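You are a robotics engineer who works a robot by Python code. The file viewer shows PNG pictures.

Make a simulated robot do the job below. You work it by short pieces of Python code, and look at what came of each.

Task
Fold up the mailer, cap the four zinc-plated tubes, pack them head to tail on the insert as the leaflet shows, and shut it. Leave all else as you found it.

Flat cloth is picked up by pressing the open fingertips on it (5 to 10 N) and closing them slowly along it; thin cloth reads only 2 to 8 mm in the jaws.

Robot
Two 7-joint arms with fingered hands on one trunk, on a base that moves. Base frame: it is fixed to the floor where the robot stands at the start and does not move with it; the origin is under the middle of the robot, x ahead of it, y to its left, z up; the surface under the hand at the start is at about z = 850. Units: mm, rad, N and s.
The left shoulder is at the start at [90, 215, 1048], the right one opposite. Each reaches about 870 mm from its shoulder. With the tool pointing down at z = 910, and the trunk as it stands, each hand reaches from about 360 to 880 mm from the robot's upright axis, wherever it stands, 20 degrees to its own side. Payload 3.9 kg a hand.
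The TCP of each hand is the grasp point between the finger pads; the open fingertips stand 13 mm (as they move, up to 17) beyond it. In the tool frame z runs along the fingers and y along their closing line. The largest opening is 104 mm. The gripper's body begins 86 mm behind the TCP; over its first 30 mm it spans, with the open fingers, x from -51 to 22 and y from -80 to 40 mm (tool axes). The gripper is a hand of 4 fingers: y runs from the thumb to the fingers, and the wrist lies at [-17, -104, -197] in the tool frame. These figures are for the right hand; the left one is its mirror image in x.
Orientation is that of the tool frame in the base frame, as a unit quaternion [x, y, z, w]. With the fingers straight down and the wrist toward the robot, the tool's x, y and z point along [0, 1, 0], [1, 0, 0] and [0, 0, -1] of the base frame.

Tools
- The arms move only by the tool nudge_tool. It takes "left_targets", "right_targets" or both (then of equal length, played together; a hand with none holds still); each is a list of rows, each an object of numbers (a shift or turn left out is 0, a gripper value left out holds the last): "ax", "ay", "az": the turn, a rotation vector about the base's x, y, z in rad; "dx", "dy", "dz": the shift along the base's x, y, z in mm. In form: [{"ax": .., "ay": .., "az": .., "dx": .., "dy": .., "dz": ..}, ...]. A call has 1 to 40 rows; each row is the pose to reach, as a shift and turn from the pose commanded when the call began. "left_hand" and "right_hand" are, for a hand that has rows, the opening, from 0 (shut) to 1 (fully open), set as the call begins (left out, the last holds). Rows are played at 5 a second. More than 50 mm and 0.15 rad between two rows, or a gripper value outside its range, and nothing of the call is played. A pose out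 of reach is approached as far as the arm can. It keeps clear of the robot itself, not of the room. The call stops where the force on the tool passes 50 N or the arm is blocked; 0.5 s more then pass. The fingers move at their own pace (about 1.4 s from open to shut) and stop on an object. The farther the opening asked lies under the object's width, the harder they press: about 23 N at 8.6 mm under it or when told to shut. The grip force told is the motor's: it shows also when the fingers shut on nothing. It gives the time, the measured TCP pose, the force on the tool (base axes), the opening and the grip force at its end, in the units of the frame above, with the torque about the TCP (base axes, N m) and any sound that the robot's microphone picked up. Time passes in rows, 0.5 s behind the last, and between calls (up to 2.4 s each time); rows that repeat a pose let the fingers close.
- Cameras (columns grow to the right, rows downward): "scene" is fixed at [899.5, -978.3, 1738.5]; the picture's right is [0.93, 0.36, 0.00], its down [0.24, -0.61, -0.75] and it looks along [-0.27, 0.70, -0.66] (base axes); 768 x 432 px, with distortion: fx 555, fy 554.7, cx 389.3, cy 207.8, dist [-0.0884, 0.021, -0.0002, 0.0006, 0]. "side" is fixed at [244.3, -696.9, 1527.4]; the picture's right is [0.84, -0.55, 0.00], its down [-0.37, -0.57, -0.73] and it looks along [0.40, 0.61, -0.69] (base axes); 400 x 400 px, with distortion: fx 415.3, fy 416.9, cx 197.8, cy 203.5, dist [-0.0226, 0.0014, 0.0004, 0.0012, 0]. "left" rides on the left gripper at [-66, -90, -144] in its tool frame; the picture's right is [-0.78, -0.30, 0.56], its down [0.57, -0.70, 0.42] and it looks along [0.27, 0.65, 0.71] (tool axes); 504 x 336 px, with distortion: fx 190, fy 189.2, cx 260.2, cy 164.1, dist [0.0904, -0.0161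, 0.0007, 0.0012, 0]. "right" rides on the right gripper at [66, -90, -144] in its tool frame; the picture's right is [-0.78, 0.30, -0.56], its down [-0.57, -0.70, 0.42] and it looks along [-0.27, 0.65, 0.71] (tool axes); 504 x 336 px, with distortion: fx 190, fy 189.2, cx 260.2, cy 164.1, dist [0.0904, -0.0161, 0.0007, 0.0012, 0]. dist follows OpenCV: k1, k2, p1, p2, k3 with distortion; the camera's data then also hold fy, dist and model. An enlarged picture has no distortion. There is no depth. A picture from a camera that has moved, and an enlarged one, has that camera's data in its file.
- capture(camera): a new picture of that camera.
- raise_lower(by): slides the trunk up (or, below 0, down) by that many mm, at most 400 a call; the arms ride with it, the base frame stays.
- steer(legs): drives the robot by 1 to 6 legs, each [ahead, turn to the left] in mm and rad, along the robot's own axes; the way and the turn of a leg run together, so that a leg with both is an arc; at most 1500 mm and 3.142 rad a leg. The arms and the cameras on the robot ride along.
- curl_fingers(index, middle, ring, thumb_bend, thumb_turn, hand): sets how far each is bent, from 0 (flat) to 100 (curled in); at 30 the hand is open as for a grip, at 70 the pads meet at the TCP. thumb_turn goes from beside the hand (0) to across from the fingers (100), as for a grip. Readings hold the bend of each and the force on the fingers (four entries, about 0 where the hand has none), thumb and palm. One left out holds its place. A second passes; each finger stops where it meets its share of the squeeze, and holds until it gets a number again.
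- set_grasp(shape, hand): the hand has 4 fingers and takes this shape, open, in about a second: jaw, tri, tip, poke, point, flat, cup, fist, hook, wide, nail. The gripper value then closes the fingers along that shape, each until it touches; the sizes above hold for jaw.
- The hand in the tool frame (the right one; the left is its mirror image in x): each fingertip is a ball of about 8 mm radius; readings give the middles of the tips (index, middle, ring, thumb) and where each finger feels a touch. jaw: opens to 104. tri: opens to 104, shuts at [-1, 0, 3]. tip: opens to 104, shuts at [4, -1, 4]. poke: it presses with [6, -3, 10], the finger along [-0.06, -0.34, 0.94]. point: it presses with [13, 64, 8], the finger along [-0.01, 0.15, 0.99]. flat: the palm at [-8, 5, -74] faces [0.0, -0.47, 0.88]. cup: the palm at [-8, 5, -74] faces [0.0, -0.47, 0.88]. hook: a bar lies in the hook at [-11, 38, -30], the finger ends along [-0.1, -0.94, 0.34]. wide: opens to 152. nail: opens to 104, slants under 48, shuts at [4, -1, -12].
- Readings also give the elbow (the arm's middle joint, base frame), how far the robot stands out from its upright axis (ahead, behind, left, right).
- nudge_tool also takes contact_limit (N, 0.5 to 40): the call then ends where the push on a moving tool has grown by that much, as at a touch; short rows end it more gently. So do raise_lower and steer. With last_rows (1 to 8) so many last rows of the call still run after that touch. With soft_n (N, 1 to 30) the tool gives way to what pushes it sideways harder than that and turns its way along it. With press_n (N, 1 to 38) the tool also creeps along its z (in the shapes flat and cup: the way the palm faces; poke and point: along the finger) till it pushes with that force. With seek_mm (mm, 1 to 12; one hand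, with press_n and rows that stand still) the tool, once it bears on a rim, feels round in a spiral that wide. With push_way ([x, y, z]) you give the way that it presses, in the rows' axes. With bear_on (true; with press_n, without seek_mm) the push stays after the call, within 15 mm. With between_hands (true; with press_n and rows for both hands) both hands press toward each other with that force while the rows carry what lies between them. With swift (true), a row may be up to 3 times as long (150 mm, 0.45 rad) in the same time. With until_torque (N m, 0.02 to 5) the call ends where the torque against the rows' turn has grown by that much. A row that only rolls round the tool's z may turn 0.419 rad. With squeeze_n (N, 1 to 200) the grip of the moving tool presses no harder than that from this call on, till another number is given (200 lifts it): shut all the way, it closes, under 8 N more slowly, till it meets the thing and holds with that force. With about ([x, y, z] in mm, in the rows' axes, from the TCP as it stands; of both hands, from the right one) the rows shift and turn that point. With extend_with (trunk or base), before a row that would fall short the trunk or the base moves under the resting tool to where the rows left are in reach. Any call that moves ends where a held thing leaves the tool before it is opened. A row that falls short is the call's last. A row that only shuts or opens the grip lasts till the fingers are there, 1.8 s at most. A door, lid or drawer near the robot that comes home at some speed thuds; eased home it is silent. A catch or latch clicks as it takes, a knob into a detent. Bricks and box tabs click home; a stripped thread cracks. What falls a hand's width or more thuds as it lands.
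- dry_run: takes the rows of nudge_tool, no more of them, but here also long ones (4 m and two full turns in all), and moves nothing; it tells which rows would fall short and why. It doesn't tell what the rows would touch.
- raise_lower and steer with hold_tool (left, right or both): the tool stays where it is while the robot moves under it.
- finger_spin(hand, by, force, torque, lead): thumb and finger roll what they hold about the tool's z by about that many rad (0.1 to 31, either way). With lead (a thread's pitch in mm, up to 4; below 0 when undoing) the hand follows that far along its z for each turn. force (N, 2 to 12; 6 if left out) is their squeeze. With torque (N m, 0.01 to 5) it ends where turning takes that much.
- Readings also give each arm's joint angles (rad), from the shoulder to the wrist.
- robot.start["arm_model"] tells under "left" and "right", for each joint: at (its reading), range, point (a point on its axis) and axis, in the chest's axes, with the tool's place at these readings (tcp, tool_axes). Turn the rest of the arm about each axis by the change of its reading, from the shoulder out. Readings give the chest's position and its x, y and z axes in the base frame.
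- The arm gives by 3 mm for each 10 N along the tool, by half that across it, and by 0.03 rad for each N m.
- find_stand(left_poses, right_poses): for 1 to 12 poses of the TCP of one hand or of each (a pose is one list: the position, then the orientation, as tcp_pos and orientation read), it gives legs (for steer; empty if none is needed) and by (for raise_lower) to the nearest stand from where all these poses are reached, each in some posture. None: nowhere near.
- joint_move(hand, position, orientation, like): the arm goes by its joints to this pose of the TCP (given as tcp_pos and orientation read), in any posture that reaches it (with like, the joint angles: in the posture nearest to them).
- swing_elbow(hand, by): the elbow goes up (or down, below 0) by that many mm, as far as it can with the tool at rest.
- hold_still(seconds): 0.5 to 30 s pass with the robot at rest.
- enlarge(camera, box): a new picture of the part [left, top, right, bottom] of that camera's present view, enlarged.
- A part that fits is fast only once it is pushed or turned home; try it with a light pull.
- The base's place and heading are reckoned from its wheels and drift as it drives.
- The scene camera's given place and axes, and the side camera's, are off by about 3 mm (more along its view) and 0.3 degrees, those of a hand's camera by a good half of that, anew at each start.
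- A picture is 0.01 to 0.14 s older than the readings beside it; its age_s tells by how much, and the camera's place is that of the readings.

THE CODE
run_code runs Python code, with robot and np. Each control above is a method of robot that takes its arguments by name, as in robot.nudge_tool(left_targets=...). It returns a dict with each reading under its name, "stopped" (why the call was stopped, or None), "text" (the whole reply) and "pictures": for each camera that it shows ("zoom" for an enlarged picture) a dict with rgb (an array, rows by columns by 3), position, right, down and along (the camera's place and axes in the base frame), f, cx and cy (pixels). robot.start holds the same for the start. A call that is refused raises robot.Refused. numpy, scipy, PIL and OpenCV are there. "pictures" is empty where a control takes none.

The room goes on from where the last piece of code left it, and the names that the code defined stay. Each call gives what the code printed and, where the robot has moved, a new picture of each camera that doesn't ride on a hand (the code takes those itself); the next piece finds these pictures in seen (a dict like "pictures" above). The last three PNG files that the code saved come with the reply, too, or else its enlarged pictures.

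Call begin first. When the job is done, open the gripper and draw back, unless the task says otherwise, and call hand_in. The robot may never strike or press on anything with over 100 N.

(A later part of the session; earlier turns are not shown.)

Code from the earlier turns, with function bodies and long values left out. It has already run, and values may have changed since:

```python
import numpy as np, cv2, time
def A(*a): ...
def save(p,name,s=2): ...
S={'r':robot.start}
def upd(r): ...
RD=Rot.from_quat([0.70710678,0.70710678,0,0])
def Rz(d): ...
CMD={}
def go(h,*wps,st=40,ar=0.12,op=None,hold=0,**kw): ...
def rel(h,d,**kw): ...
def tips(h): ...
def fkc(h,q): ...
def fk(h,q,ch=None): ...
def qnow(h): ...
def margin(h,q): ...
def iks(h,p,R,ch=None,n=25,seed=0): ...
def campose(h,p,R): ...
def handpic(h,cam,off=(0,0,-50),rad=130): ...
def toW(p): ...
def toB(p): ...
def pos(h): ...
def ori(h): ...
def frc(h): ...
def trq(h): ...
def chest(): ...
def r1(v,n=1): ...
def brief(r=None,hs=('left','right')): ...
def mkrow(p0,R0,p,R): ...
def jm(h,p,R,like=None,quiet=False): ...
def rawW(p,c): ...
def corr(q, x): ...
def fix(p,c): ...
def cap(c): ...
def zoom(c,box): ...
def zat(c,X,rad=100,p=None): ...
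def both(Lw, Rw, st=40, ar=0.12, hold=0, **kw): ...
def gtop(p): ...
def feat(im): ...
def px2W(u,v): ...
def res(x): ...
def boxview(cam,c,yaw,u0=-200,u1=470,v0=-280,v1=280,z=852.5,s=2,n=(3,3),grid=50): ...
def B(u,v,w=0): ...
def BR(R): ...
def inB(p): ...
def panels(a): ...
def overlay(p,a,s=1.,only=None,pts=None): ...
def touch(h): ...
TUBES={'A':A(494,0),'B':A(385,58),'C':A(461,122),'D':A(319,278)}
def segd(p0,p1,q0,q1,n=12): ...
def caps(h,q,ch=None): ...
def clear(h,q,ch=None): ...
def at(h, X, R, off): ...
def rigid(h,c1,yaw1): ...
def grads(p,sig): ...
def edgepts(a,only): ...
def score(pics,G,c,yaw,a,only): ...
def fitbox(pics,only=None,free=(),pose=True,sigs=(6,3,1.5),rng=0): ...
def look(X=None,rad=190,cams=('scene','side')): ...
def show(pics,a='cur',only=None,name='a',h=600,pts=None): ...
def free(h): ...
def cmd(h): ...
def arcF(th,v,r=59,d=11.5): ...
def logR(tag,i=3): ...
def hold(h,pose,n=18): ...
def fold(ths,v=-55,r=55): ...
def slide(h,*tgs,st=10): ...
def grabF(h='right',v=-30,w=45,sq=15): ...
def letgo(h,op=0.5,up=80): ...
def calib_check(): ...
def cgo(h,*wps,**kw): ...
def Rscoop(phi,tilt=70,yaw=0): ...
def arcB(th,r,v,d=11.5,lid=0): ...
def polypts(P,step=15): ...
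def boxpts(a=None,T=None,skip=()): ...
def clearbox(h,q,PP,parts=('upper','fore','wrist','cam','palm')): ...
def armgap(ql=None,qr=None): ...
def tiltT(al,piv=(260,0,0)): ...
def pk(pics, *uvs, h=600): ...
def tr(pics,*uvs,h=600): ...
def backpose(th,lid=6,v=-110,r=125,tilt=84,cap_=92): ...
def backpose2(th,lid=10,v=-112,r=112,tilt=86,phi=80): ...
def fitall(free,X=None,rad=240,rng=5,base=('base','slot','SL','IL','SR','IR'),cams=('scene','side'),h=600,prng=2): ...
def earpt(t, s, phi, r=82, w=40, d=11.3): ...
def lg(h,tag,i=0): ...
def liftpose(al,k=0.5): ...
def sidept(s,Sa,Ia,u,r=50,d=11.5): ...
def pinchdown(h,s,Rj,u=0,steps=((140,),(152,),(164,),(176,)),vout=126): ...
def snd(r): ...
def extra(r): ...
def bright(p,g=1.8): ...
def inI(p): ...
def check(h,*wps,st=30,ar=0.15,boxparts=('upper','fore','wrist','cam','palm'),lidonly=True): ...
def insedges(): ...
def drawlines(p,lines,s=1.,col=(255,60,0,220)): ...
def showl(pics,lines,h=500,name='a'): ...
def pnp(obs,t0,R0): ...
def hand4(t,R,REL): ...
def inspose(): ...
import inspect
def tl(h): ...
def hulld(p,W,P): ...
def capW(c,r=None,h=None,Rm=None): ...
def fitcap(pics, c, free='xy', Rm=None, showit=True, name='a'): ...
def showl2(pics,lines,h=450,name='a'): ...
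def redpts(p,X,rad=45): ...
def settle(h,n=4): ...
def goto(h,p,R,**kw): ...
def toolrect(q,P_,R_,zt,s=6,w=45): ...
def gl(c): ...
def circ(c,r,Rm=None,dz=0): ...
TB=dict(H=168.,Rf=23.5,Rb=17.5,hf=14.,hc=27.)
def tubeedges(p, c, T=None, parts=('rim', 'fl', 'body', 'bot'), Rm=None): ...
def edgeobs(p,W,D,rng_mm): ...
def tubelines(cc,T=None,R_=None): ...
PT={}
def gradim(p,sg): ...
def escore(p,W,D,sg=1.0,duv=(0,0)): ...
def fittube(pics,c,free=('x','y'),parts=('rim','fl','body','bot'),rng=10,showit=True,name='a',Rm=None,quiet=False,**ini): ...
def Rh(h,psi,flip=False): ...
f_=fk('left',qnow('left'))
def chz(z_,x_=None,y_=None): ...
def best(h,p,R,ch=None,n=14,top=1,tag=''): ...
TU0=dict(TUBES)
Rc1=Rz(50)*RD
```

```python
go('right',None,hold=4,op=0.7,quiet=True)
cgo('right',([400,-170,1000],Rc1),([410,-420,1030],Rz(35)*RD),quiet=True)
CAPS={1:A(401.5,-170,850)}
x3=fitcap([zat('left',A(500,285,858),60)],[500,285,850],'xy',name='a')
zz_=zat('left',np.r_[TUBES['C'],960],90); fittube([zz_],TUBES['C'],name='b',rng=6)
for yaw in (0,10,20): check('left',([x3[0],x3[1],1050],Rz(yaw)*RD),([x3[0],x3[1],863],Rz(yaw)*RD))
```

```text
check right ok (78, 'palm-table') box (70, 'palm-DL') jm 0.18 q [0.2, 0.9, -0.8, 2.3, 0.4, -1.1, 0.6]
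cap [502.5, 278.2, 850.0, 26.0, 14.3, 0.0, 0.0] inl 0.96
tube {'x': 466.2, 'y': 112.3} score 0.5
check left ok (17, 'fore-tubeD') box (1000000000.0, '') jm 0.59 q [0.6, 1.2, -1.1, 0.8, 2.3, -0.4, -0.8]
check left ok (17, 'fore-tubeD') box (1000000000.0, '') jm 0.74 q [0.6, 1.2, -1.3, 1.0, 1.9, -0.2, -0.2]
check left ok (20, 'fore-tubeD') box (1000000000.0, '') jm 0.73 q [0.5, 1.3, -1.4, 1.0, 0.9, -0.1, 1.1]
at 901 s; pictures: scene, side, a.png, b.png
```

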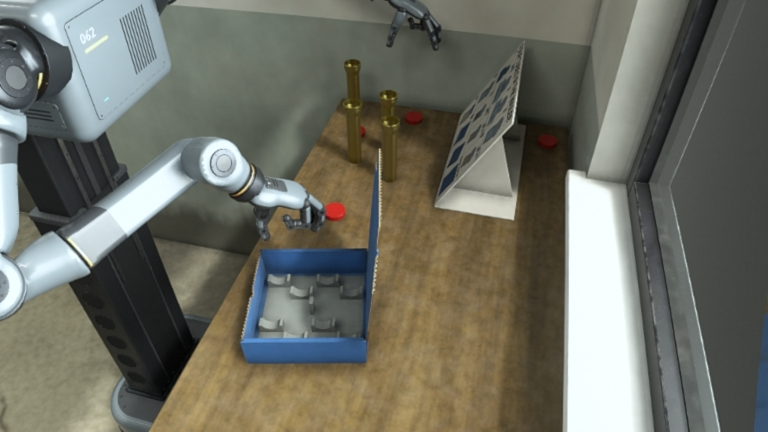

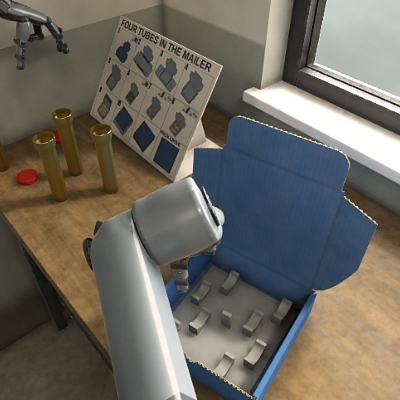

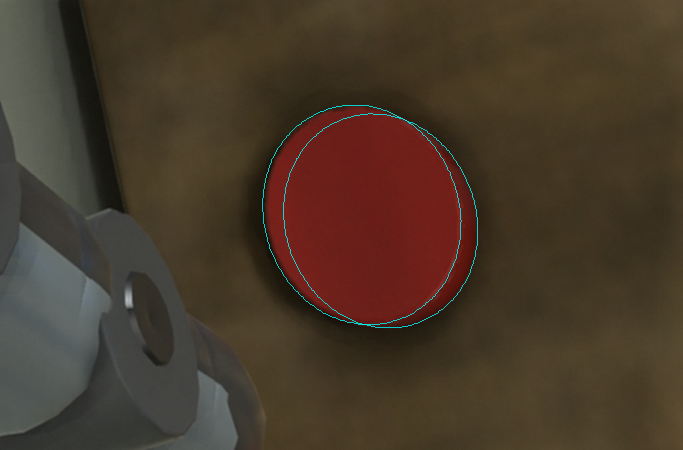

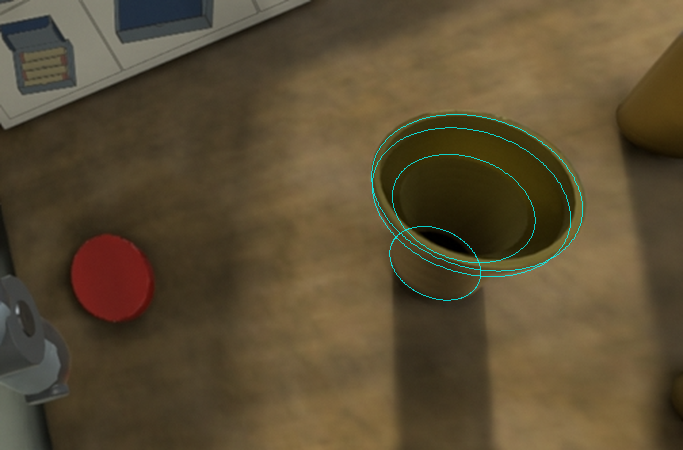

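```python
CAPS[3]=x3[:3].copy(); TUBES['D']=A(324,272); TUBES['C']=A(466.2,113)
cgo('right',([420,-580,1030],Rz(20)*RD),quiet=True)
def grabcap(c,yaw,h='left',sq=16,look=A(12,14,0)):
    R_=Rz(yaw)*RD; c=np.array(c,float)
    cgo(h,(c+Rz(yaw).apply(look)+[0,0,55],R_),op=0.72,quiet=True); settle(h)
    x_=fitcap([zat(h,c+[0,0,8],55)],c,'xy',name='a'); c=x_[:3]
    if not check(h,(c+[0,0,13],R_)): raise RuntimeError('check')
    goto(h,c+[0,0,35],R_)
    go(h,(c+[0,0,6],R_),st=4,contact_limit=2.5,quiet=True); print('down',r1(pos(h)-c),r1(tips(h)[:,2]),S['r']['stopped'] is not None)
    if pos(h)[2]>866: raise RuntimeError('high')
    rel(h,[0,0,1.0],quiet=True)
    go(h,None,hold=6,op=0.0,squeeze_n=sq,quiet=True)
    print('grip',r1(pos(h)-c),S['r'][h+'_opening'],S['r'][h+'_finger forces'],S['r'][h+'_touch'])
    zc=pos(h)[2]-850
    rel(h,[0,0,30],st=10,quiet=True); settle(h)
    print('held',S['r'][h+'_opening'],S['r'][h+'_finger forces'],S['r'][h+'_touch'],'dz',round(zc,1))
    return zc
cgo('left',([450,60,1110],Rz(-10)*RD),([420,-160,1080],Rz(-20)*RD),([415,-160,960],Rz(-20)*RD),op=0.72,quiet=True)
zc=grabcap(CAPS[1],-20)
save(zat('left',pos('left'),55),'b',1.3)
```

```text
check right ok (218, 'palm-table') box (106, 'palm-lid') jm 0.13 q [-0.1, 1.2, -0.4, 2.4, 0.6, -0.9, 0.6]
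check left ok (98, 'palm-tubeA') box (112, 'palm-DL') jm 0.05 q [-0.1, 0.9, -0.6, 2.2, 0.3, -1.0, 0.6]
check left ok (93, 'palm-table') box (109, 'palm-DL') jm 0.38 q [0.5, 1.2, -1.5, 2.0, -0.0, -0.7, 1.4]
cap [403.4, -167.1, 850.0, 26.0, 14.3, 0.0, 0.0] inl 0.94
check left ok (51, 'palm-table') box (120, 'palm-DL') jm 0.53 q [0.4, 1.1, -1.4, 1.9, -0.1, -0.6, 1.5]
goto left [403.8, -166.7, 885.9] err [0.3, 0.4, 0.9] [0.1, -0.1, -0.5] 
down [-0.8, -0.7, 12.6] [858.5, 858.2, 916.7, 860.2] True
grip [-0.8, 0.4, 13.8] 43.0 [8.1, 7.8, 0.0, 0.1, 15.5, 0.1] [[-9.2, 24.7, 4.1], [10.0, 22.7, 2.4], None, [0.1, -26.8, 2.4]]
held 42.8 [8.2, 7.5, 0.0, 0.1, 15.3, 0.0] [[-8.6, 25.2, 3.6], [8.1, 22.6, 3.4], None, [-1.3, -25.9, 3.6]] dz 13.8
at 920 s; pictures: scene, side, a.png, b.png
```

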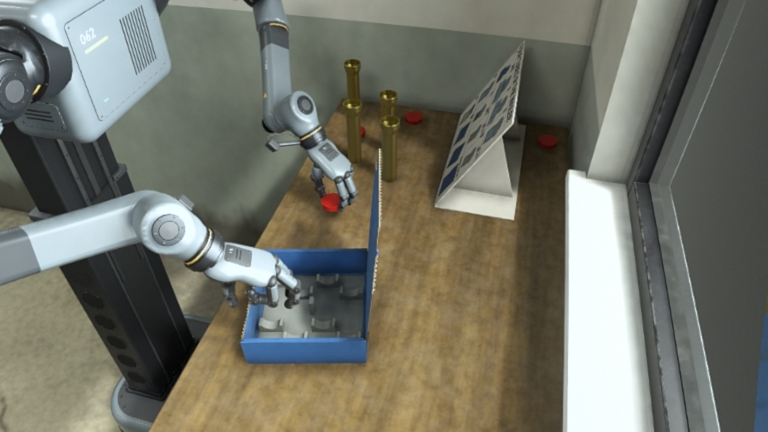

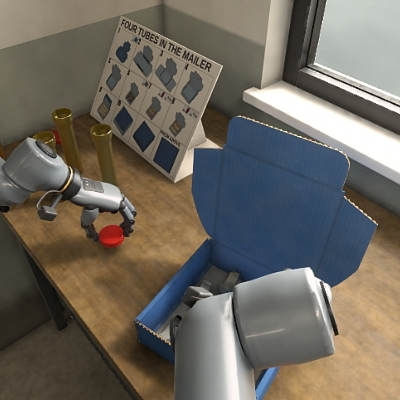

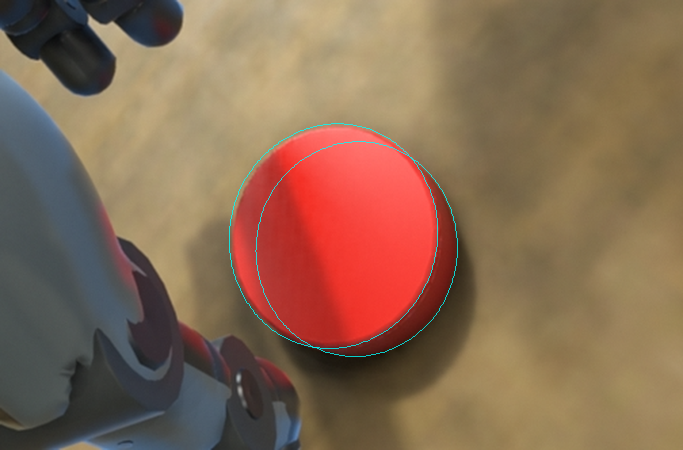

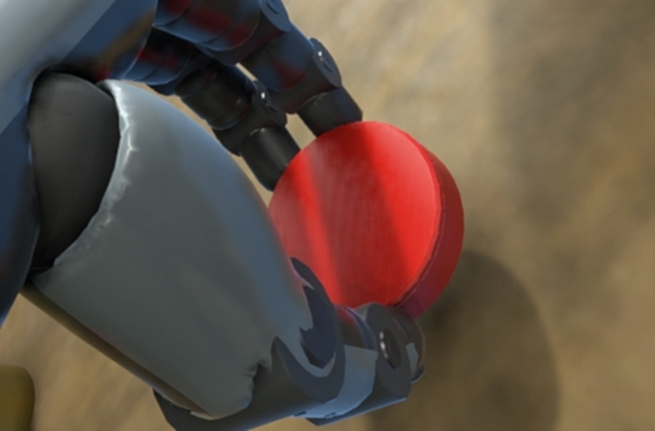

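```python
def offs(k,h='left',cams=('scene','side','left'),zcap=None,name='a'):
    t_=TUBES[k]; rows=[]; ims=[]; Rt_=ori(h)*RD.inv(); Rt_=Rt_*Rz(-np.degrees(Rt_.as_rotvec()[2]))
    cb=pos(h)+ori(h).apply([0,0,zc])
    for cm in cams:
        p_=zat(cm,np.r_[t_,1005.],62)
        try:
            xc=fitcap([p_],cb,'xy',showit=False)
        except Exception as e: print(cm,'nocap'); continue
        near=cb[2]-1019>9
        TB2=fittube([p_],np.r_[xc[:2],850],parts=(('near','fl2','body2') if near else ('fl2','body2')),showit=False,rng=6,quiet=True)
        d=xc[:2]-[TB2['x'],TB2['y']]; a_=xc[:2]-p_['position'][:2]; a_/=np.linalg.norm(a_); n_=A(-a_[1],a_[0])
        print('  ',cm,'cap-tube',r1(d),'across',round(d@n_,2),'along',round(d@a_,2),'n',r1(n_,2))
        rows+=[(n_,d@n_,1.0),(a_,d@a_,0.3)]
        ims.append(drawlines(p_,[circ(xc[:3],26),circ(xc[:3],26,None,14.3)]+tubelines(A(TB2['x'],TB2['y'],850))[:3],450/p_['rgb'].shape[0],col=(0,255,255,160)))
    M=np.array([r[0]*r[2] for r in rows]); b_=np.array([r[1]*r[2] for r in rows]); d=np.linalg.lstsq(M,b_,rcond=None)[0]
    print('offset cap-tube',r1(d,2),'res',r1(M@d-b_,2)); hh=min(i.shape[0] for i in ims); save(np.hstack([i[:hh] for i in ims]),name,1)
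    return d
def tubeedges(p,c,T=None,parts=('rim','fl','body','bot'),Rm=None):
    T=T or TB; cam=p['position']-c
    if Rm is not None: cam=Rm.inv().apply(cam)
    az=np.arctan2(cam[1],cam[0]); d=np.hypot(cam[0],cam[1]); P=[];D=[]
    def arc(r,z_,a0,a1,n):
        t=az+np.radians(np.linspace(a0,a1,n)); P.append(np.c_[r*np.cos(t),r*np.sin(t),0*t+z_]); D.append(np.c_[-np.sin(t),np.cos(t),0*t])
    def sides(r,z0,z1,n):
        if d<=r: return
        for s_ in (1,-1):
            t=az+s_*np.arccos(r/d); zz=np.linspace(z0,z1,n); P.append(np.c_[0*zz+r*np.cos(t),0*zz+r*np.sin(t),zz]); D.append(np.tile([0,0,1.],(n,1)))
    if 'rim' in parts: arc(T['Rf'],T['H'],90,270,24)
    if 'near' in parts: arc(T['Rf'],T['H']-0.5,-85,85,16)
    if 'fl' in parts: sides(T['Rf'],T['H']-T['hf']+2,T['H']-1,6)
    if 'fl2' in parts: sides(T['Rf'],T['H']-T['hf']+1,T['H']-1,8)
    if 'body' in parts: sides(T['Rb'],5,T['H']-50,14)
    if 'body2' in parts: sides(T['Rb'],T['H']-80,T['H']-42,14)
    if 'bot' in parts: arc(T['Rb'],0,-80,80,14)
    P=np.vstack(P); D=np.vstack(D)
    if Rm is not None: P=Rm.apply(P); D=Rm.apply(D)
    return P+c,D
Rk=Rz(0)*RD
cgo('left',([430,-160,1070],Rz(-15)*RD),([499,-6,1070],Rk),quiet=True)
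goto('left',[499,-6,1019+zc+16],Rk)
d=offs('A')
```

```text
check left ok (78, 'palm-tubeA') box (110, 'palm-DL') jm 0.05 q [0.7, 1.7, -1.2, 2.2, 0.7, -0.7, 1.2]
goto left [498.0, -9.1, 1050.3] err [-1.0, -3.1, 1.5] [0.2, -0.1, 0.1] 
cap [500.1, -11.1, 1036.5, 26.0, 14.3, 0.0, 0.0] inl 0.81
   scene cap-tube [1.2, -15.2] across 2.37 along -15.05 n [-0.97, -0.23]
cap [498.5, -11.2, 1036.5, 26.0, 14.3, 0.0, 0.0] inl 0.57
   side cap-tube [-5.7, -14.2] across -1.19 along -15.27 n [-0.9, 0.44]
cap [498.5, -12.3, 1036.5, 26.0, 14.3, 0.0, 0.0] inl 0.53
   left cap-tube [-2.3, -7.1] across -4.39 along -5.97 n [-0.59, 0.81]
offset cap-tube [-1.83, -7.83] res [1.24, 2.36, -0.62, 2.23, -0.89, -0.03]
at 924 s; pictures: scene, side, a.png
```

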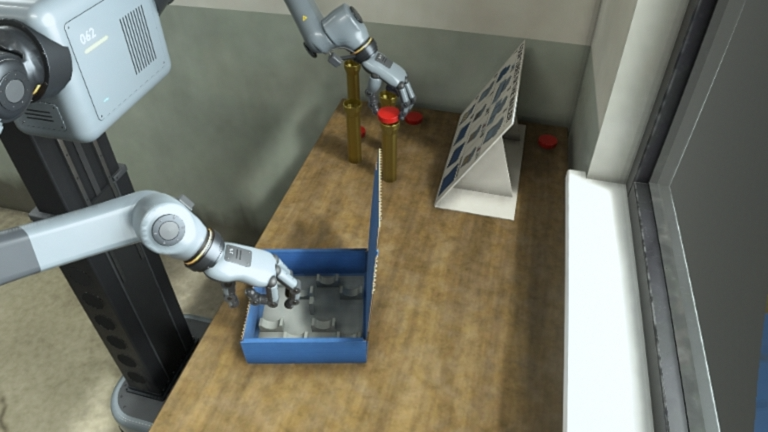

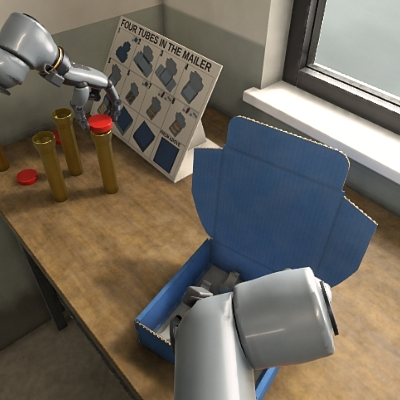

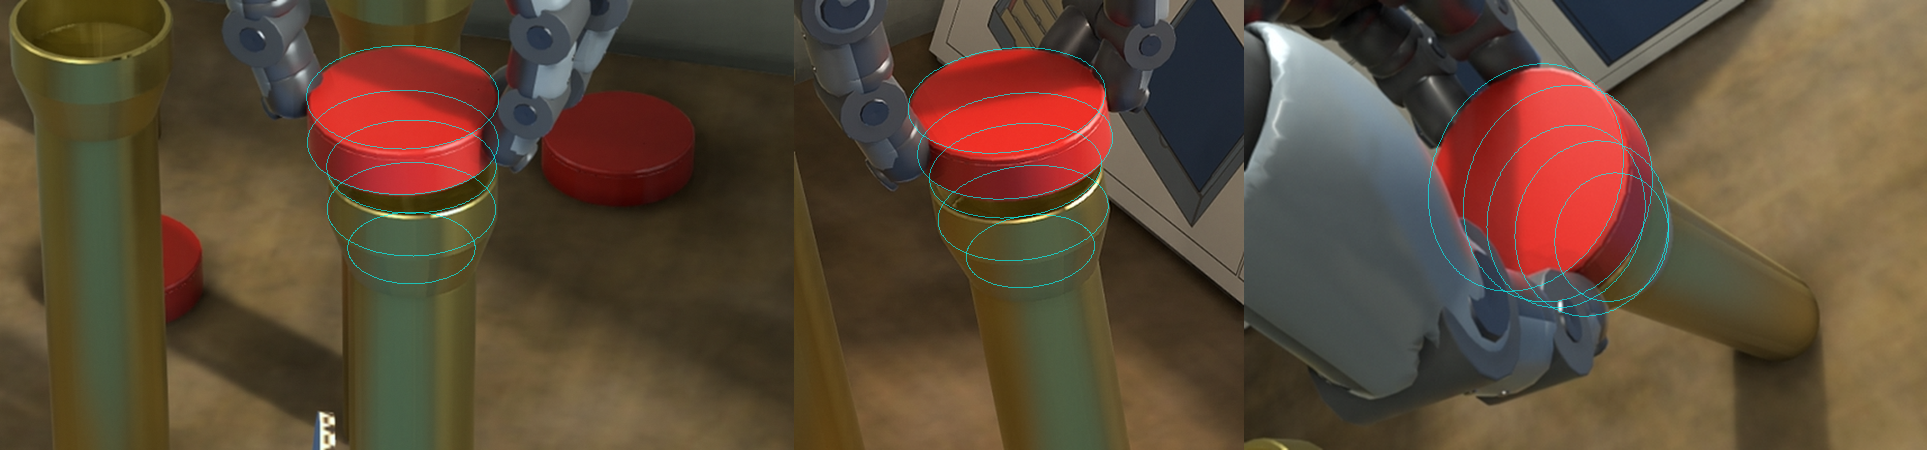

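```python
TREF={}
def tuberef(k,cams=('scene','side'),name='c'):
    P_=[]
    ims=[]
    for cm in cams:
        p_=zat(cm,np.r_[TUBES[k],940],105); T_=fittube([p_],TUBES[k]+([1,7] if cm=='scene' else [4,7] if cm=='side' else [0,0]),showit=False,rng=7); TREF[k,cm]=A(T_['x'],T_['y'])
        ims.append(drawlines(p_,tubelines(np.r_[TREF[k,cm],850]),450/p_['rgb'].shape[0],col=(0,255,255,160)))
    hh=min(i.shape[0] for i in ims); save(np.hstack([i[:hh] for i in ims]),name,1)
for k in 'AB':
    for cm,p_ in zip(('scene','side'),PT[k]):
        T_=fittube([p_],TUBES[k]+[2,7],showit=False,rng=5); TREF[k,cm]=A(T_['x'],T_['y'])
def offs(k,h='left',cams=('scene','side','left'),name='a'):
    rows=[]; ims=[]; cb=pos(h)+ori(h).apply([0,0,zc])
    for cm in cams:
        t_=TREF.get((k,cm),TUBES[k]); hand=cm in('left','right')
        p_=zat(cm,np.r_[t_,985. if hand else 1010.],85 if hand else 55)
        try: xc=fitcap([p_],cb,'xy',showit=False)
        except Exception as e: print(cm,'nocap'); continue
        if hand: T_=fittube([p_],t_,parts=('fl2','body','bot'),showit=False,rng=4,quiet=True); t_=A(T_['x'],T_['y'])
        d=xc[:2]-t_; a_=xc[:2]-p_['position'][:2]; a_/=np.linalg.norm(a_); n_=A(-a_[1],a_[0])
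        print('  ',cm,'tube',r1(t_),'cap-tube',r1(d),'across',round(d@n_,2),'along',round(d@a_,2),'n',r1(n_,2))
        rows+=[(n_,d@n_,1.0)]
        ims.append(drawlines(p_,[circ(xc[:3],26),circ(xc[:3],26,None,14.3)]+tubelines(np.r_[t_,850]),450/p_['rgb'].shape[0],col=(0,255,255,130)))
    M=np.array([r[0]*r[2] for r in rows]); b_=np.array([r[1]*r[2] for r in rows]); d=np.linalg.lstsq(M,b_,rcond=None)[0]
    print('offset cap-tube',r1(d,2),'res',r1(M@d-b_,2)); hh=min(i.shape[0] for i in ims); save(np.hstack([i[:hh] for i in ims]),name,1)
    return d
def step(h,d,n=1,**kw):
    # pure relative move in W
    db=Rz(np.degrees(0.133)).apply(np.array(d,float)); rows=[dict(dx=db[0]*(i+1)/n,dy=db[1]*(i+1)/n,dz=db[2]*(i+1)/n) for i in range(n)]
    r=robot.nudge_tool(**{h+'_targets':rows},**kw); upd(r); CMD.pop(h,None); return r
p0=pos('left'); step('left',[1.3,6,-2],2); settle('left'); print(r1(pos('left')-p0))
d=offs('A')
```

```text
tube {'x': 499.4, 'y': 2.2} score 0.56
tube {'x': 502.9, 'y': 0.4} score 0.63
tube {'x': 390.2, 'y': 58.2} score 0.61
tube {'x': 394.0, 'y': 58.0} score 0.64
[3.0, 7.3, -2.7]
cap [501.7, -4.0, 1033.8, 26.0, 14.3, 0.0, 0.0] inl 0.8
   scene tube [499.4, 2.2] cap-tube [2.3, -6.2] across -0.81 along -6.56 n [-0.97, -0.23]
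cap [500.0, -4.0, 1033.8, 26.0, 14.3, 0.0, 0.0] inl 0.63
   side tube [502.9, 0.4] cap-tube [-2.8, -4.5] across 0.58 along -5.26 n [-0.9, 0.44]
cap [501.7, -3.6, 1033.8, 26.0, 14.3, 0.0, 0.0] inl 0.45
   left tube [502.7, -3.3] cap-tube [-0.9, -0.3] across 0.33 along -0.91 n [-0.58, 0.81]
offset cap-tube [0.35, 1.03] res [0.23, -0.44, 0.3]
at 926 s; pictures: scene, side, a.png
```

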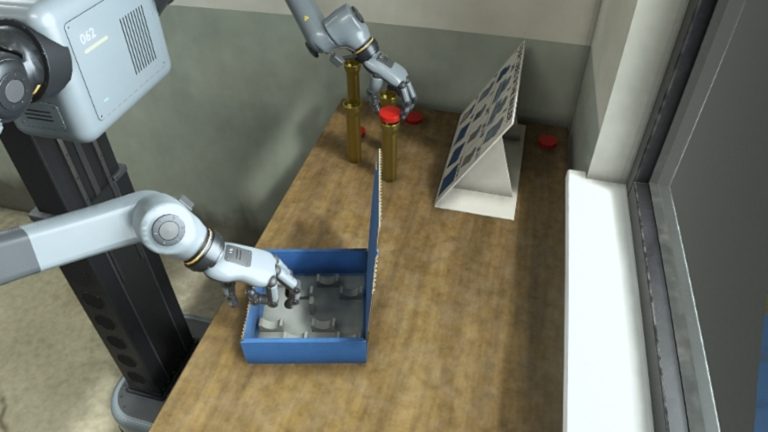

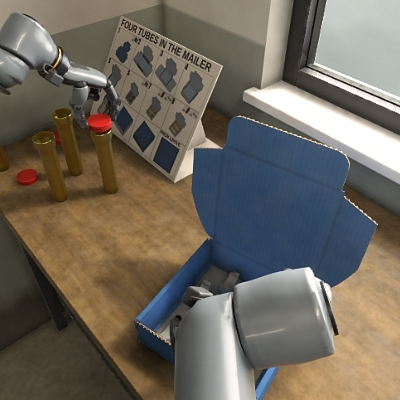

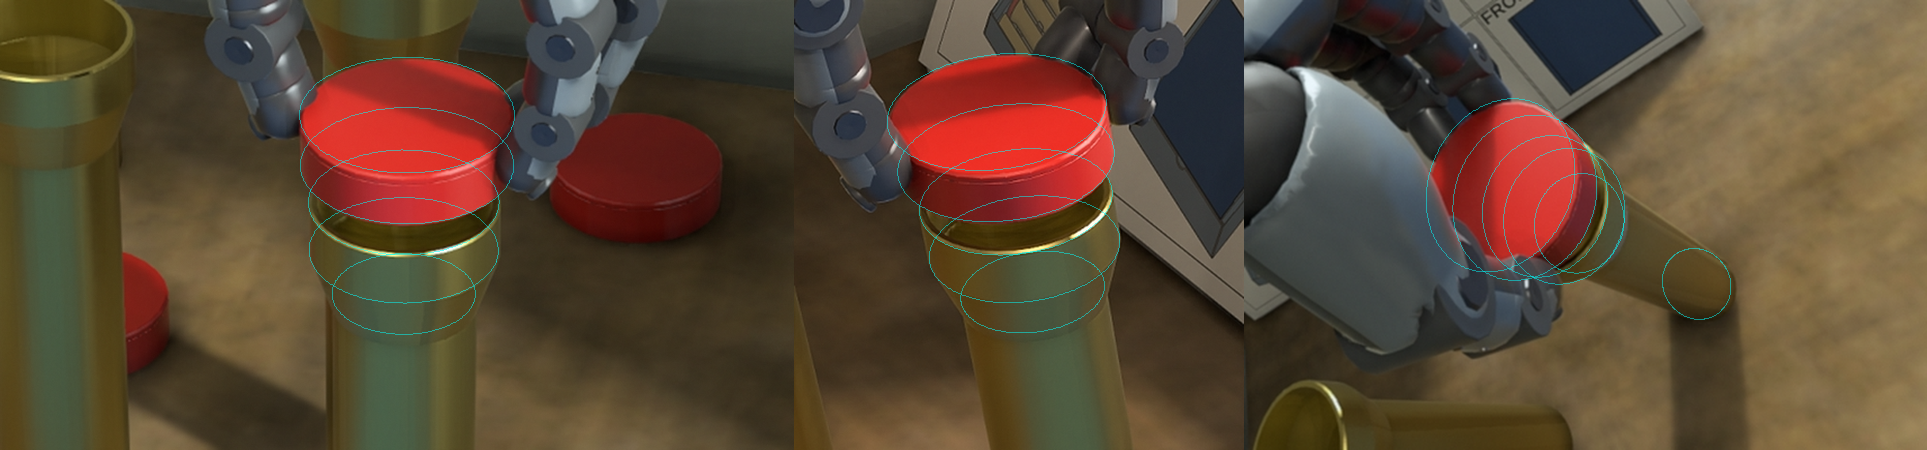

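```python
step('left',[-0.4,-0.8,-4],2); settle('left'); print(r1(pos('left')))
d=offs('A')
r=step('left',[-d[0],-d[1],0],1) if np.linalg.norm(d)>0.6 else None
r=step('left',[0,0,-24],16,contact_limit=2.5); print(r['stopped'],r1(pos('left')),r1(frc('left')),r1(trq('left'),2),extra(r))
d=offs('A',name='b')
```

```text
[500.0, -2.8, 1043.3]
cap [502.0, -4.2, 1029.5, 26.0, 14.3, 0.0, 0.0] inl 0.73
   scene tube [499.4, 2.2] cap-tube [2.7, -6.4] across -1.13 along -6.8 n [-0.97, -0.23]
cap [500.3, -4.1, 1029.5, 26.0, 14.3, 0.0, 0.0] inl 0.62
   side tube [502.9, 0.4] cap-tube [-2.6, -4.6] across 0.28 along -5.23 n [-0.9, 0.44]
cap [501.0, -5.0, 1029.5, 26.0, 14.3, 0.0, 0.0] inl 0.44
   left tube [499.9, -5.7] cap-tube [1.1, 0.7] across -0.07 along 1.34 n [-0.58, 0.81]
offset cap-tube [0.69, 0.86] res [0.27, -0.52, 0.36]
stopped in row 13 (left hand): the force on the tool changed by as much as was asked; the commanded pose now lies on the row's line, as far along as the tool got [500.6, -4.0, 1027.9] [-0.0, 0.6, 0.5] [-0.03, 0.05, -0.02] {'heard': 'snap', 'stopped in row 13 (left hand)': "the force on the tool changed by as much as was asked; the commanded pose now lies on the row's line, as far along as the tool got"}
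cap [501.6, -7.2, 1014.1, 26.0, 14.3, 0.0, 0.0] inl 0.64
   scene tube [499.4, 2.2] cap-tube [2.3, -9.4] across -0.03 along -9.62 n [-0.97, -0.23]
cap [499.1, -7.2, 1014.1, 26.0, 14.3, 0.0, 0.0] inl 0.81
   side tube [502.9, 0.4] cap-tube [-3.7, -7.7] across -0.01 along -8.53 n [-0.9, 0.44]
cap [498.2, -6.6, 1014.1, 26.0, 14.3, 0.0, 0.0] inl 0.4
   left tube [498.5, -5.6] cap-tube [-0.3, -1.1] across -0.71 along -0.83 n [-0.59, 0.81]
offset cap-tube [0.03, -0.61] res [0.15, -0.29, 0.2]
at 931 s; pictures: scene, side, a.png, b.png
```

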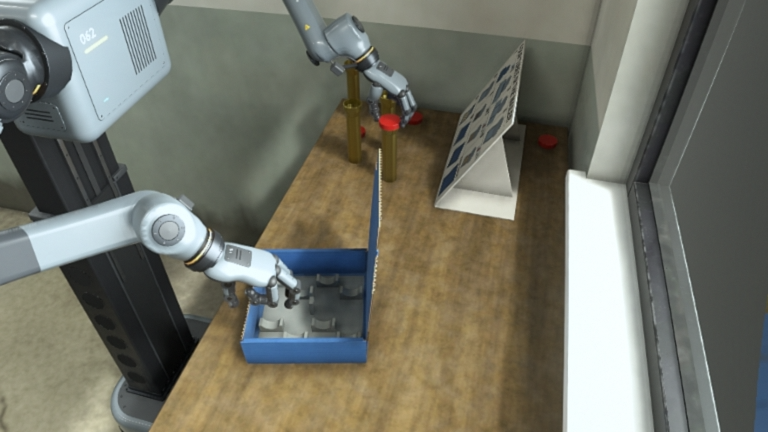

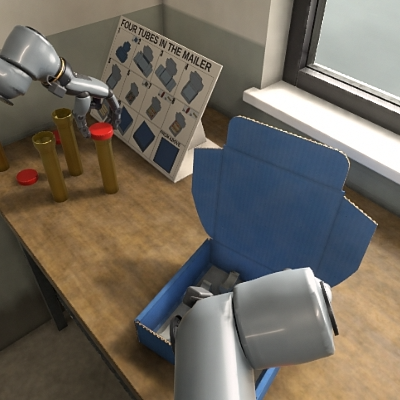

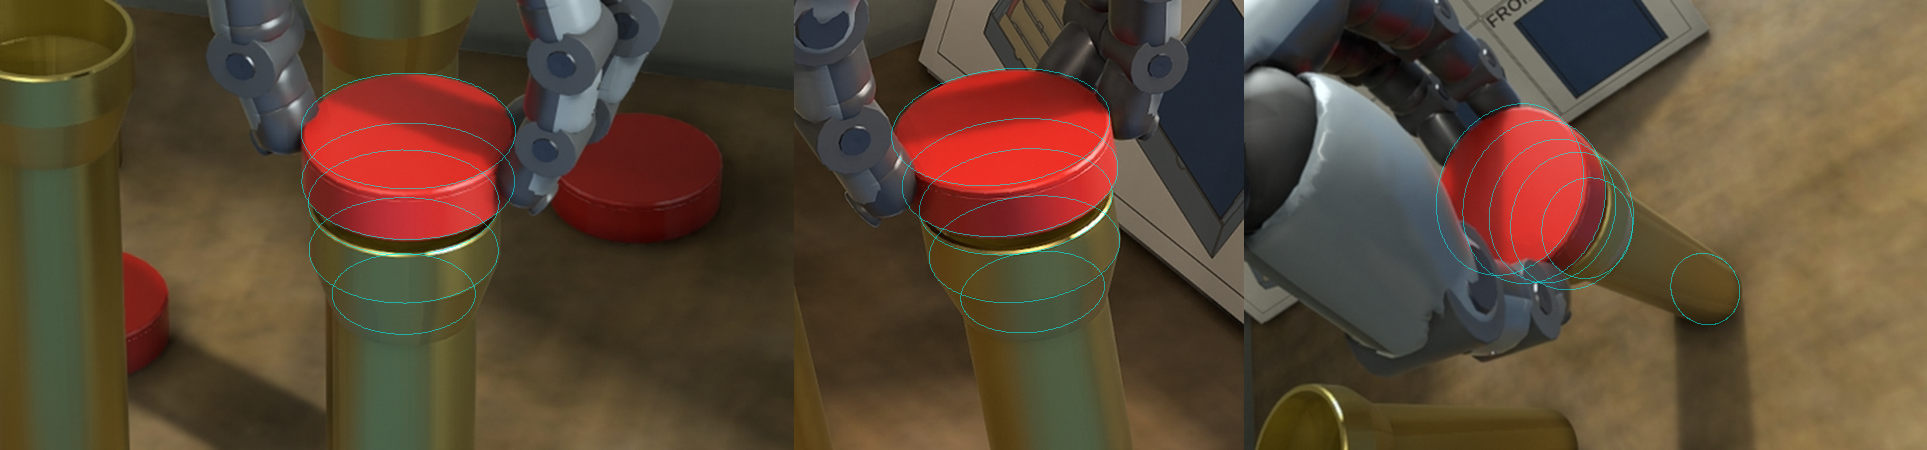

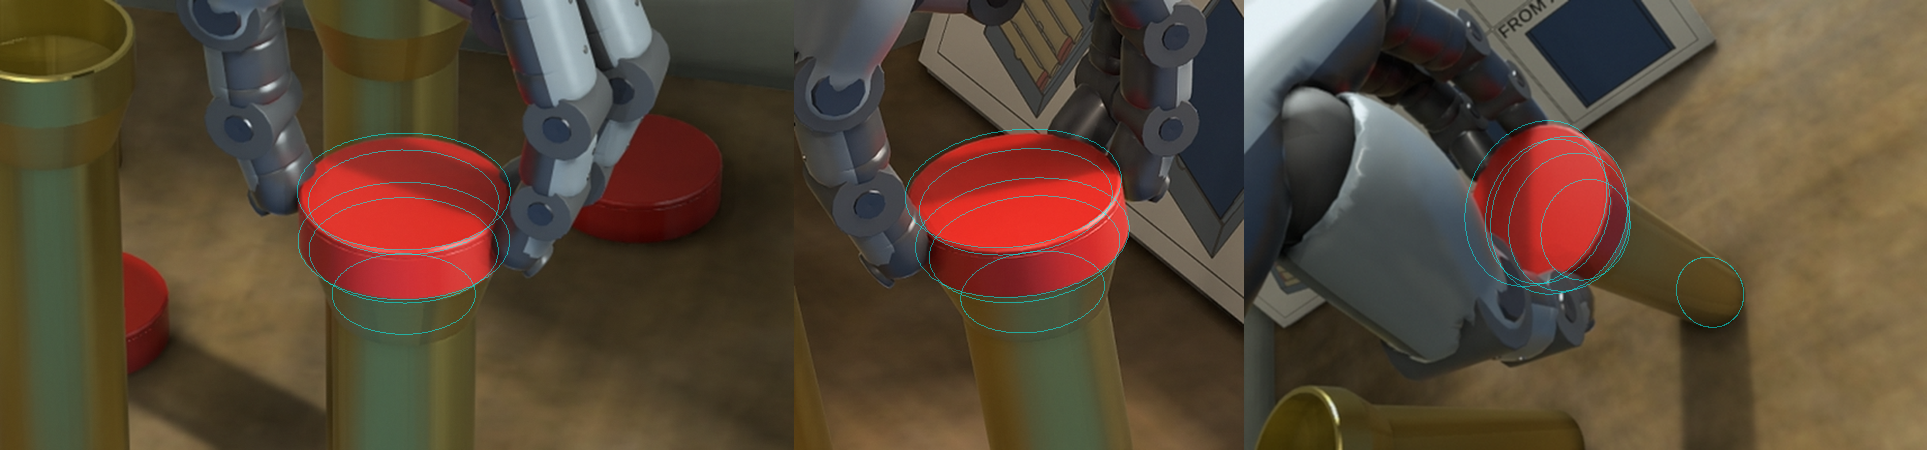

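```python
def presscap(h='left',n=14):
    z0=pos(h)[2]
    r=go(h,None,hold=6,press_n=n,quiet=True); print('press',r1(pos(h)),r1(frc(h)),extra(r),r['stopped'],S['r'][h+'_finger forces'])
    settle(h); print('after',r1(pos(h)),r1(frc(h)))
presscap()
d=offs('A')
```

```text
press [501.4, -4.0, 1026.3] [-2.1, -0.5, 13.6] {} None [7.1, 8.9, 0.2, 0.1, 16.6, 0.0]
after [501.4, -4.0, 1026.3] [-1.8, -0.1, 13.5]
cap [501.4, -4.9, 1012.5, 26.0, 14.3, 0.0, 0.0] inl 0.73
   scene tube [499.4, 2.2] cap-tube [2.0, -7.0] across -0.31 along -7.3 n [-0.97, -0.23]
cap [500.4, -5.0, 1012.5, 26.0, 14.3, 0.0, 0.0] inl 0.87
   side tube [502.9, 0.4] cap-tube [-2.5, -5.5] across -0.21 along -6.0 n [-0.9, 0.44]
cap [500.8, -6.9, 1012.5, 26.0, 14.3, 0.0, 0.0] inl 0.52
   left tube [499.4, -6.4] cap-tube [1.4, -0.5] across -1.24 along 0.83 n [-0.58, 0.81]
offset cap-tube [0.29, -0.92] res [0.24, -0.46, 0.32]
at 933 s; pictures: scene, side, a.png
```

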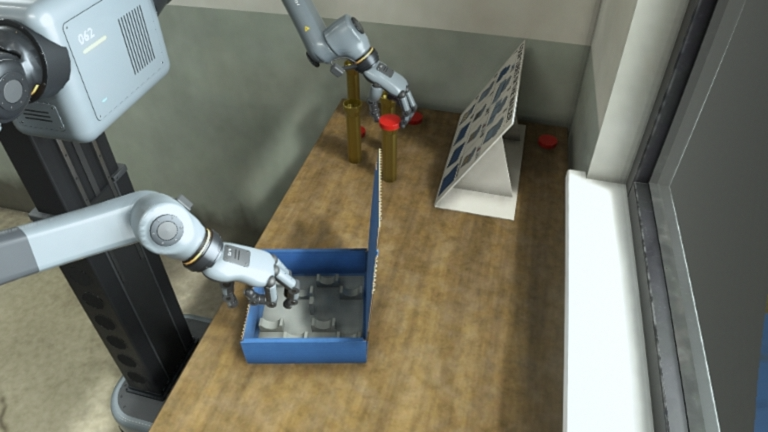

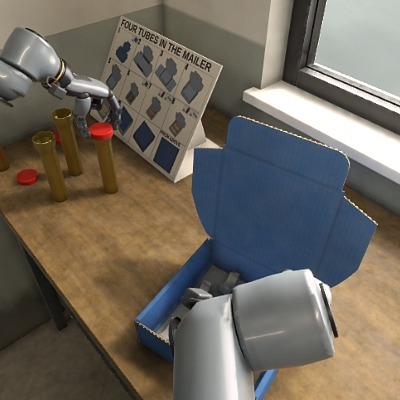

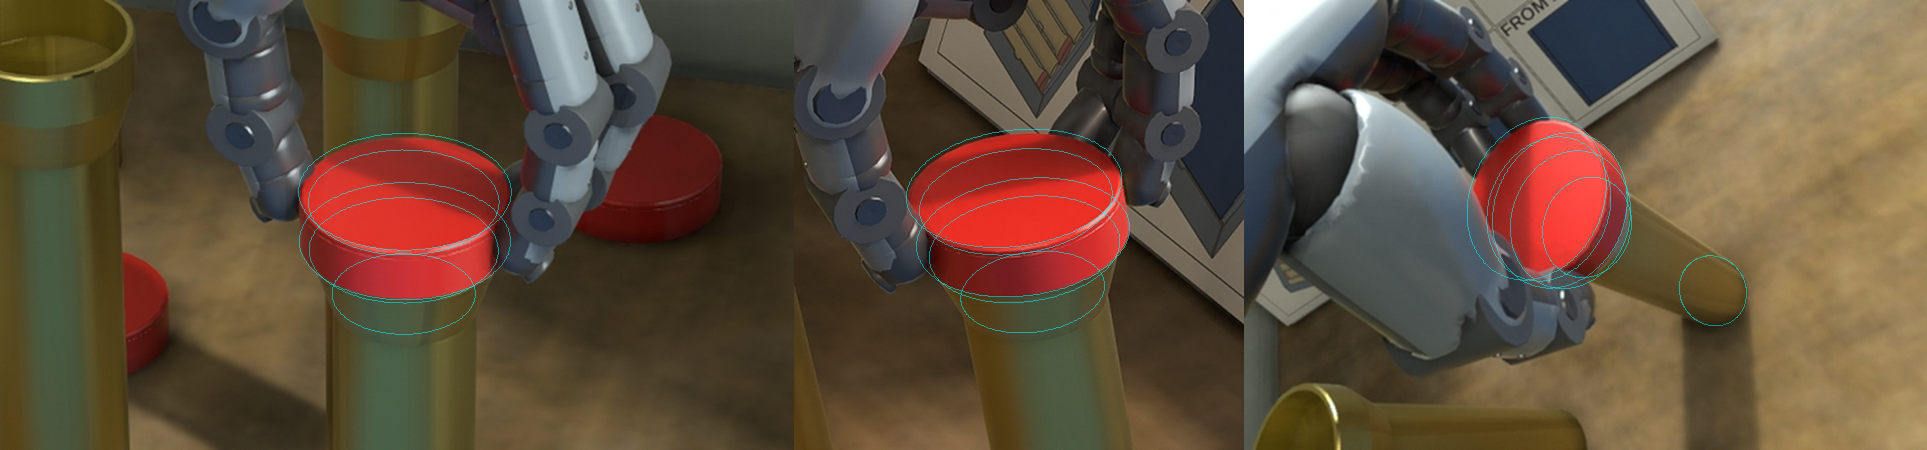

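```python
r=step('left',[0,0,10],5); print(r1(pos('left')),r1(frc('left')),extra(r))
r=robot.hold_still(seconds=2); upd(r); print(r['left_mean force'],r['right_mean force'],r1(pos('left')))
p_=zat('side',np.r_[TREF['A','side'],940],105); showl2([p_],tubelines(np.r_[TREF['A','side'],850]),h=600)
```

```text
[500.8, -1.6, 1026.4] [0.0, -0.4, -1.3] {}
[0.05, -0.34, -1.2] [-0.1, 0.0, -0.01] [500.8, -1.7, 1026.4]
at 936 s; pictures: scene, side, a.png
```

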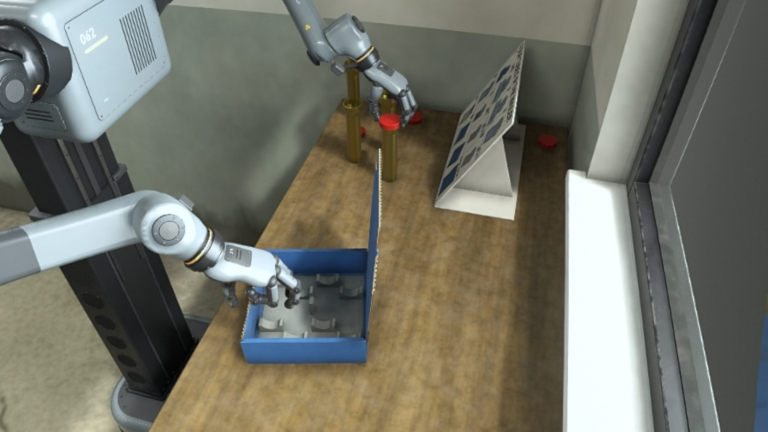

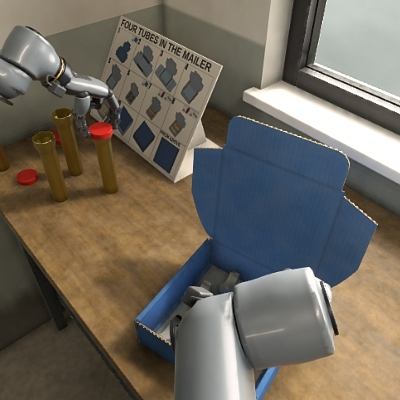

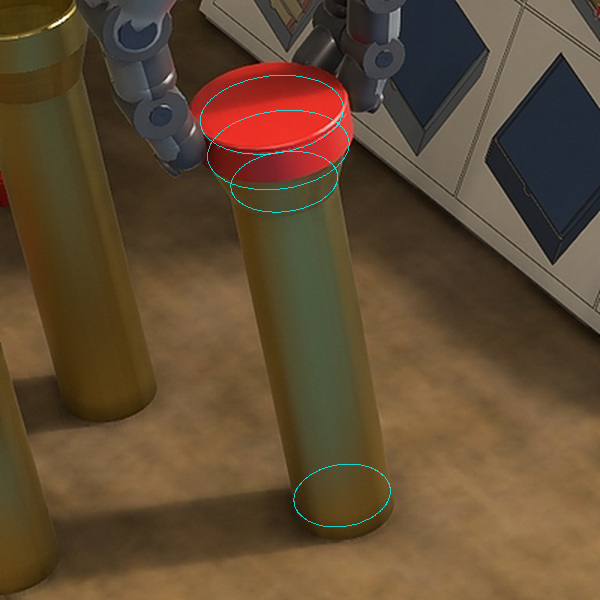

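```python
r=step('left',[0,0,7],4); r=robot.hold_still(seconds=2); upd(r); print(r['left_mean force'],r1(pos('left')),extra(r))
p_=zat('side',np.r_[TREF['A','side'],940],105); showl2([p_],tubelines(np.r_[TREF['A','side'],850]),h=600)
r=step('left',[0,0,-14],10,contact_limit=2.0); print(r['stopped'],r1(pos('left')),r1(frc('left')),extra(r))
p_=zat('side',np.r_[TREF['A','side'],940],105); p2=zat('scene',np.r_[TREF['A','scene'],940],105)
for q_,cm in ((p_,'side'),(p2,'scene')): T_=fittube([q_],TREF['A',cm],parts=('body','bot'),rng=7,name='b' if cm=='side' else 'c')
```

```text
[0.01, -0.05, -3.02] [500.5, -2.0, 1033.6] {}
stopped in row 8 (left hand): the force on the tool changed by as much as was asked; the commanded pose now lies on the row's line, as far along as the tool got [501.3, -4.0, 1026.1] [-0.3, 0.1, 1.3] {'stopped in row 8 (left hand)': "the force on the tool changed by as much as was asked; the commanded pose now lies on the row's line, as far along as the tool got"}
tube {'x': 502.1, 'y': -0.5} score 0.63
tube {'x': 502.5, 'y': -0.4} score 0.55
at 941 s; pictures: scene, side, a.png, b.png, c.png
```

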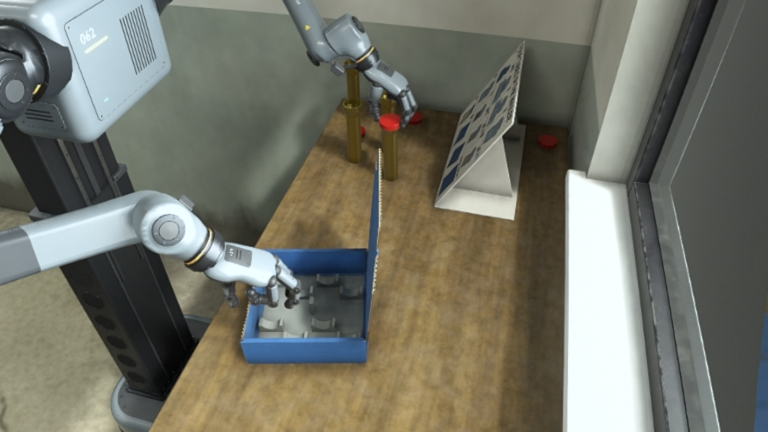

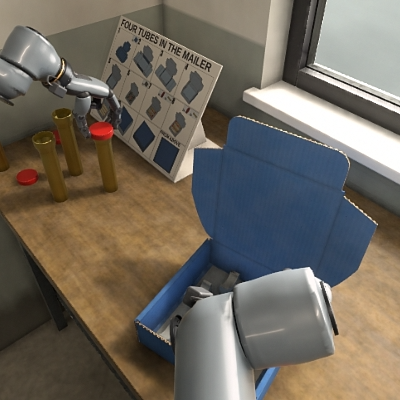

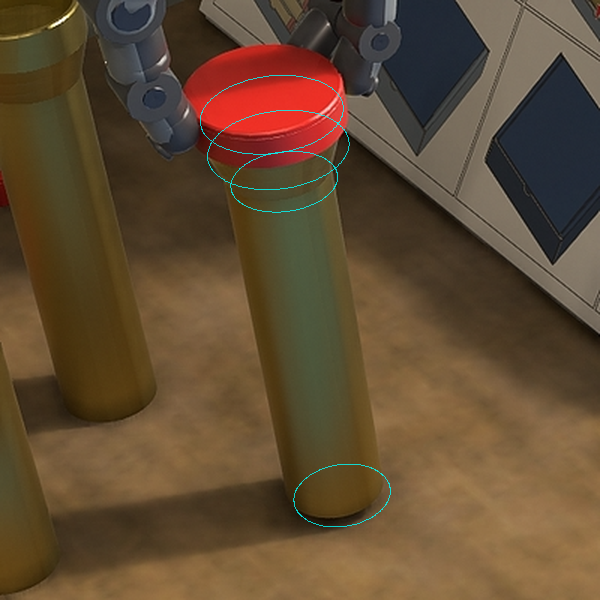

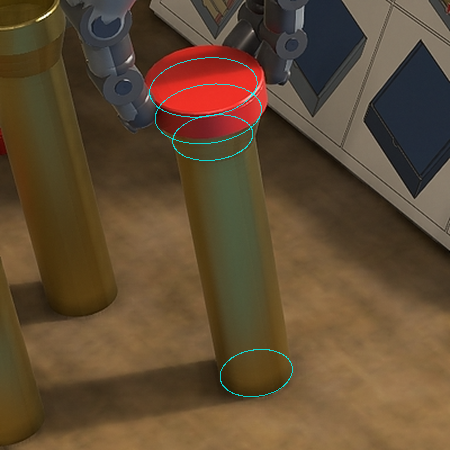

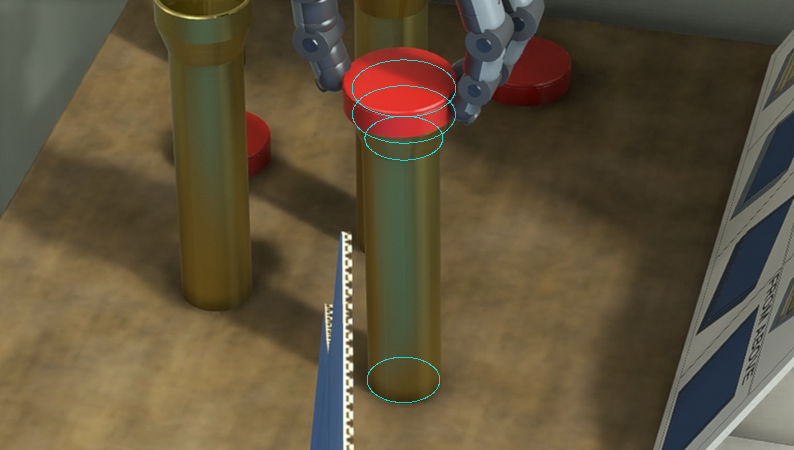

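```python
go('left',None,hold=5,op=0.72,quiet=True); print(r1(frc('left')),S['r']['left_finger forces'],extra(S['r']))
rel('left',[0,0,50],st=15,quiet=True)
TUBES['A']=A(501,-4)
cgo('left',([440,130,1090],Rz(20)*RD),([400,190,1085],Rz(30)*RD),quiet=True); settle('left')
pl_=cap('left'); save(pl_,'a',2)
x2=fitcap([zat('left',A(355,155,858),60)],[355,155,850],'xy',name='b')
for k in 'CD': tuberef(k,cams=('scene','side') if k=='C' else ('scene',),name='c' if k=='C' else 'd')
```

```text
[-0.6, 0.5, 0.3] [0.1, 0.0, 0.1, 0.0, 0.0, 0.0] {}
check left ok (91, 'palm-tubeA') box (262, 'cam-DL') jm 0.29 q [0.6, 2.1, -1.4, 2.2, 0.5, -0.4, 1.7]
cap [359.6, 167.4, 850.0, 26.0, 14.3, 0.0, 0.0] inl 0.91
tube {'x': 467.5, 'y': 119.3} score 0.54
tube {'x': 470.6, 'y': 119.8} score 0.64
tube {'x': 328.8, 'y': 265.5} score 0.54
at 948 s; pictures: scene, side, b.png, c.png, d.png
```

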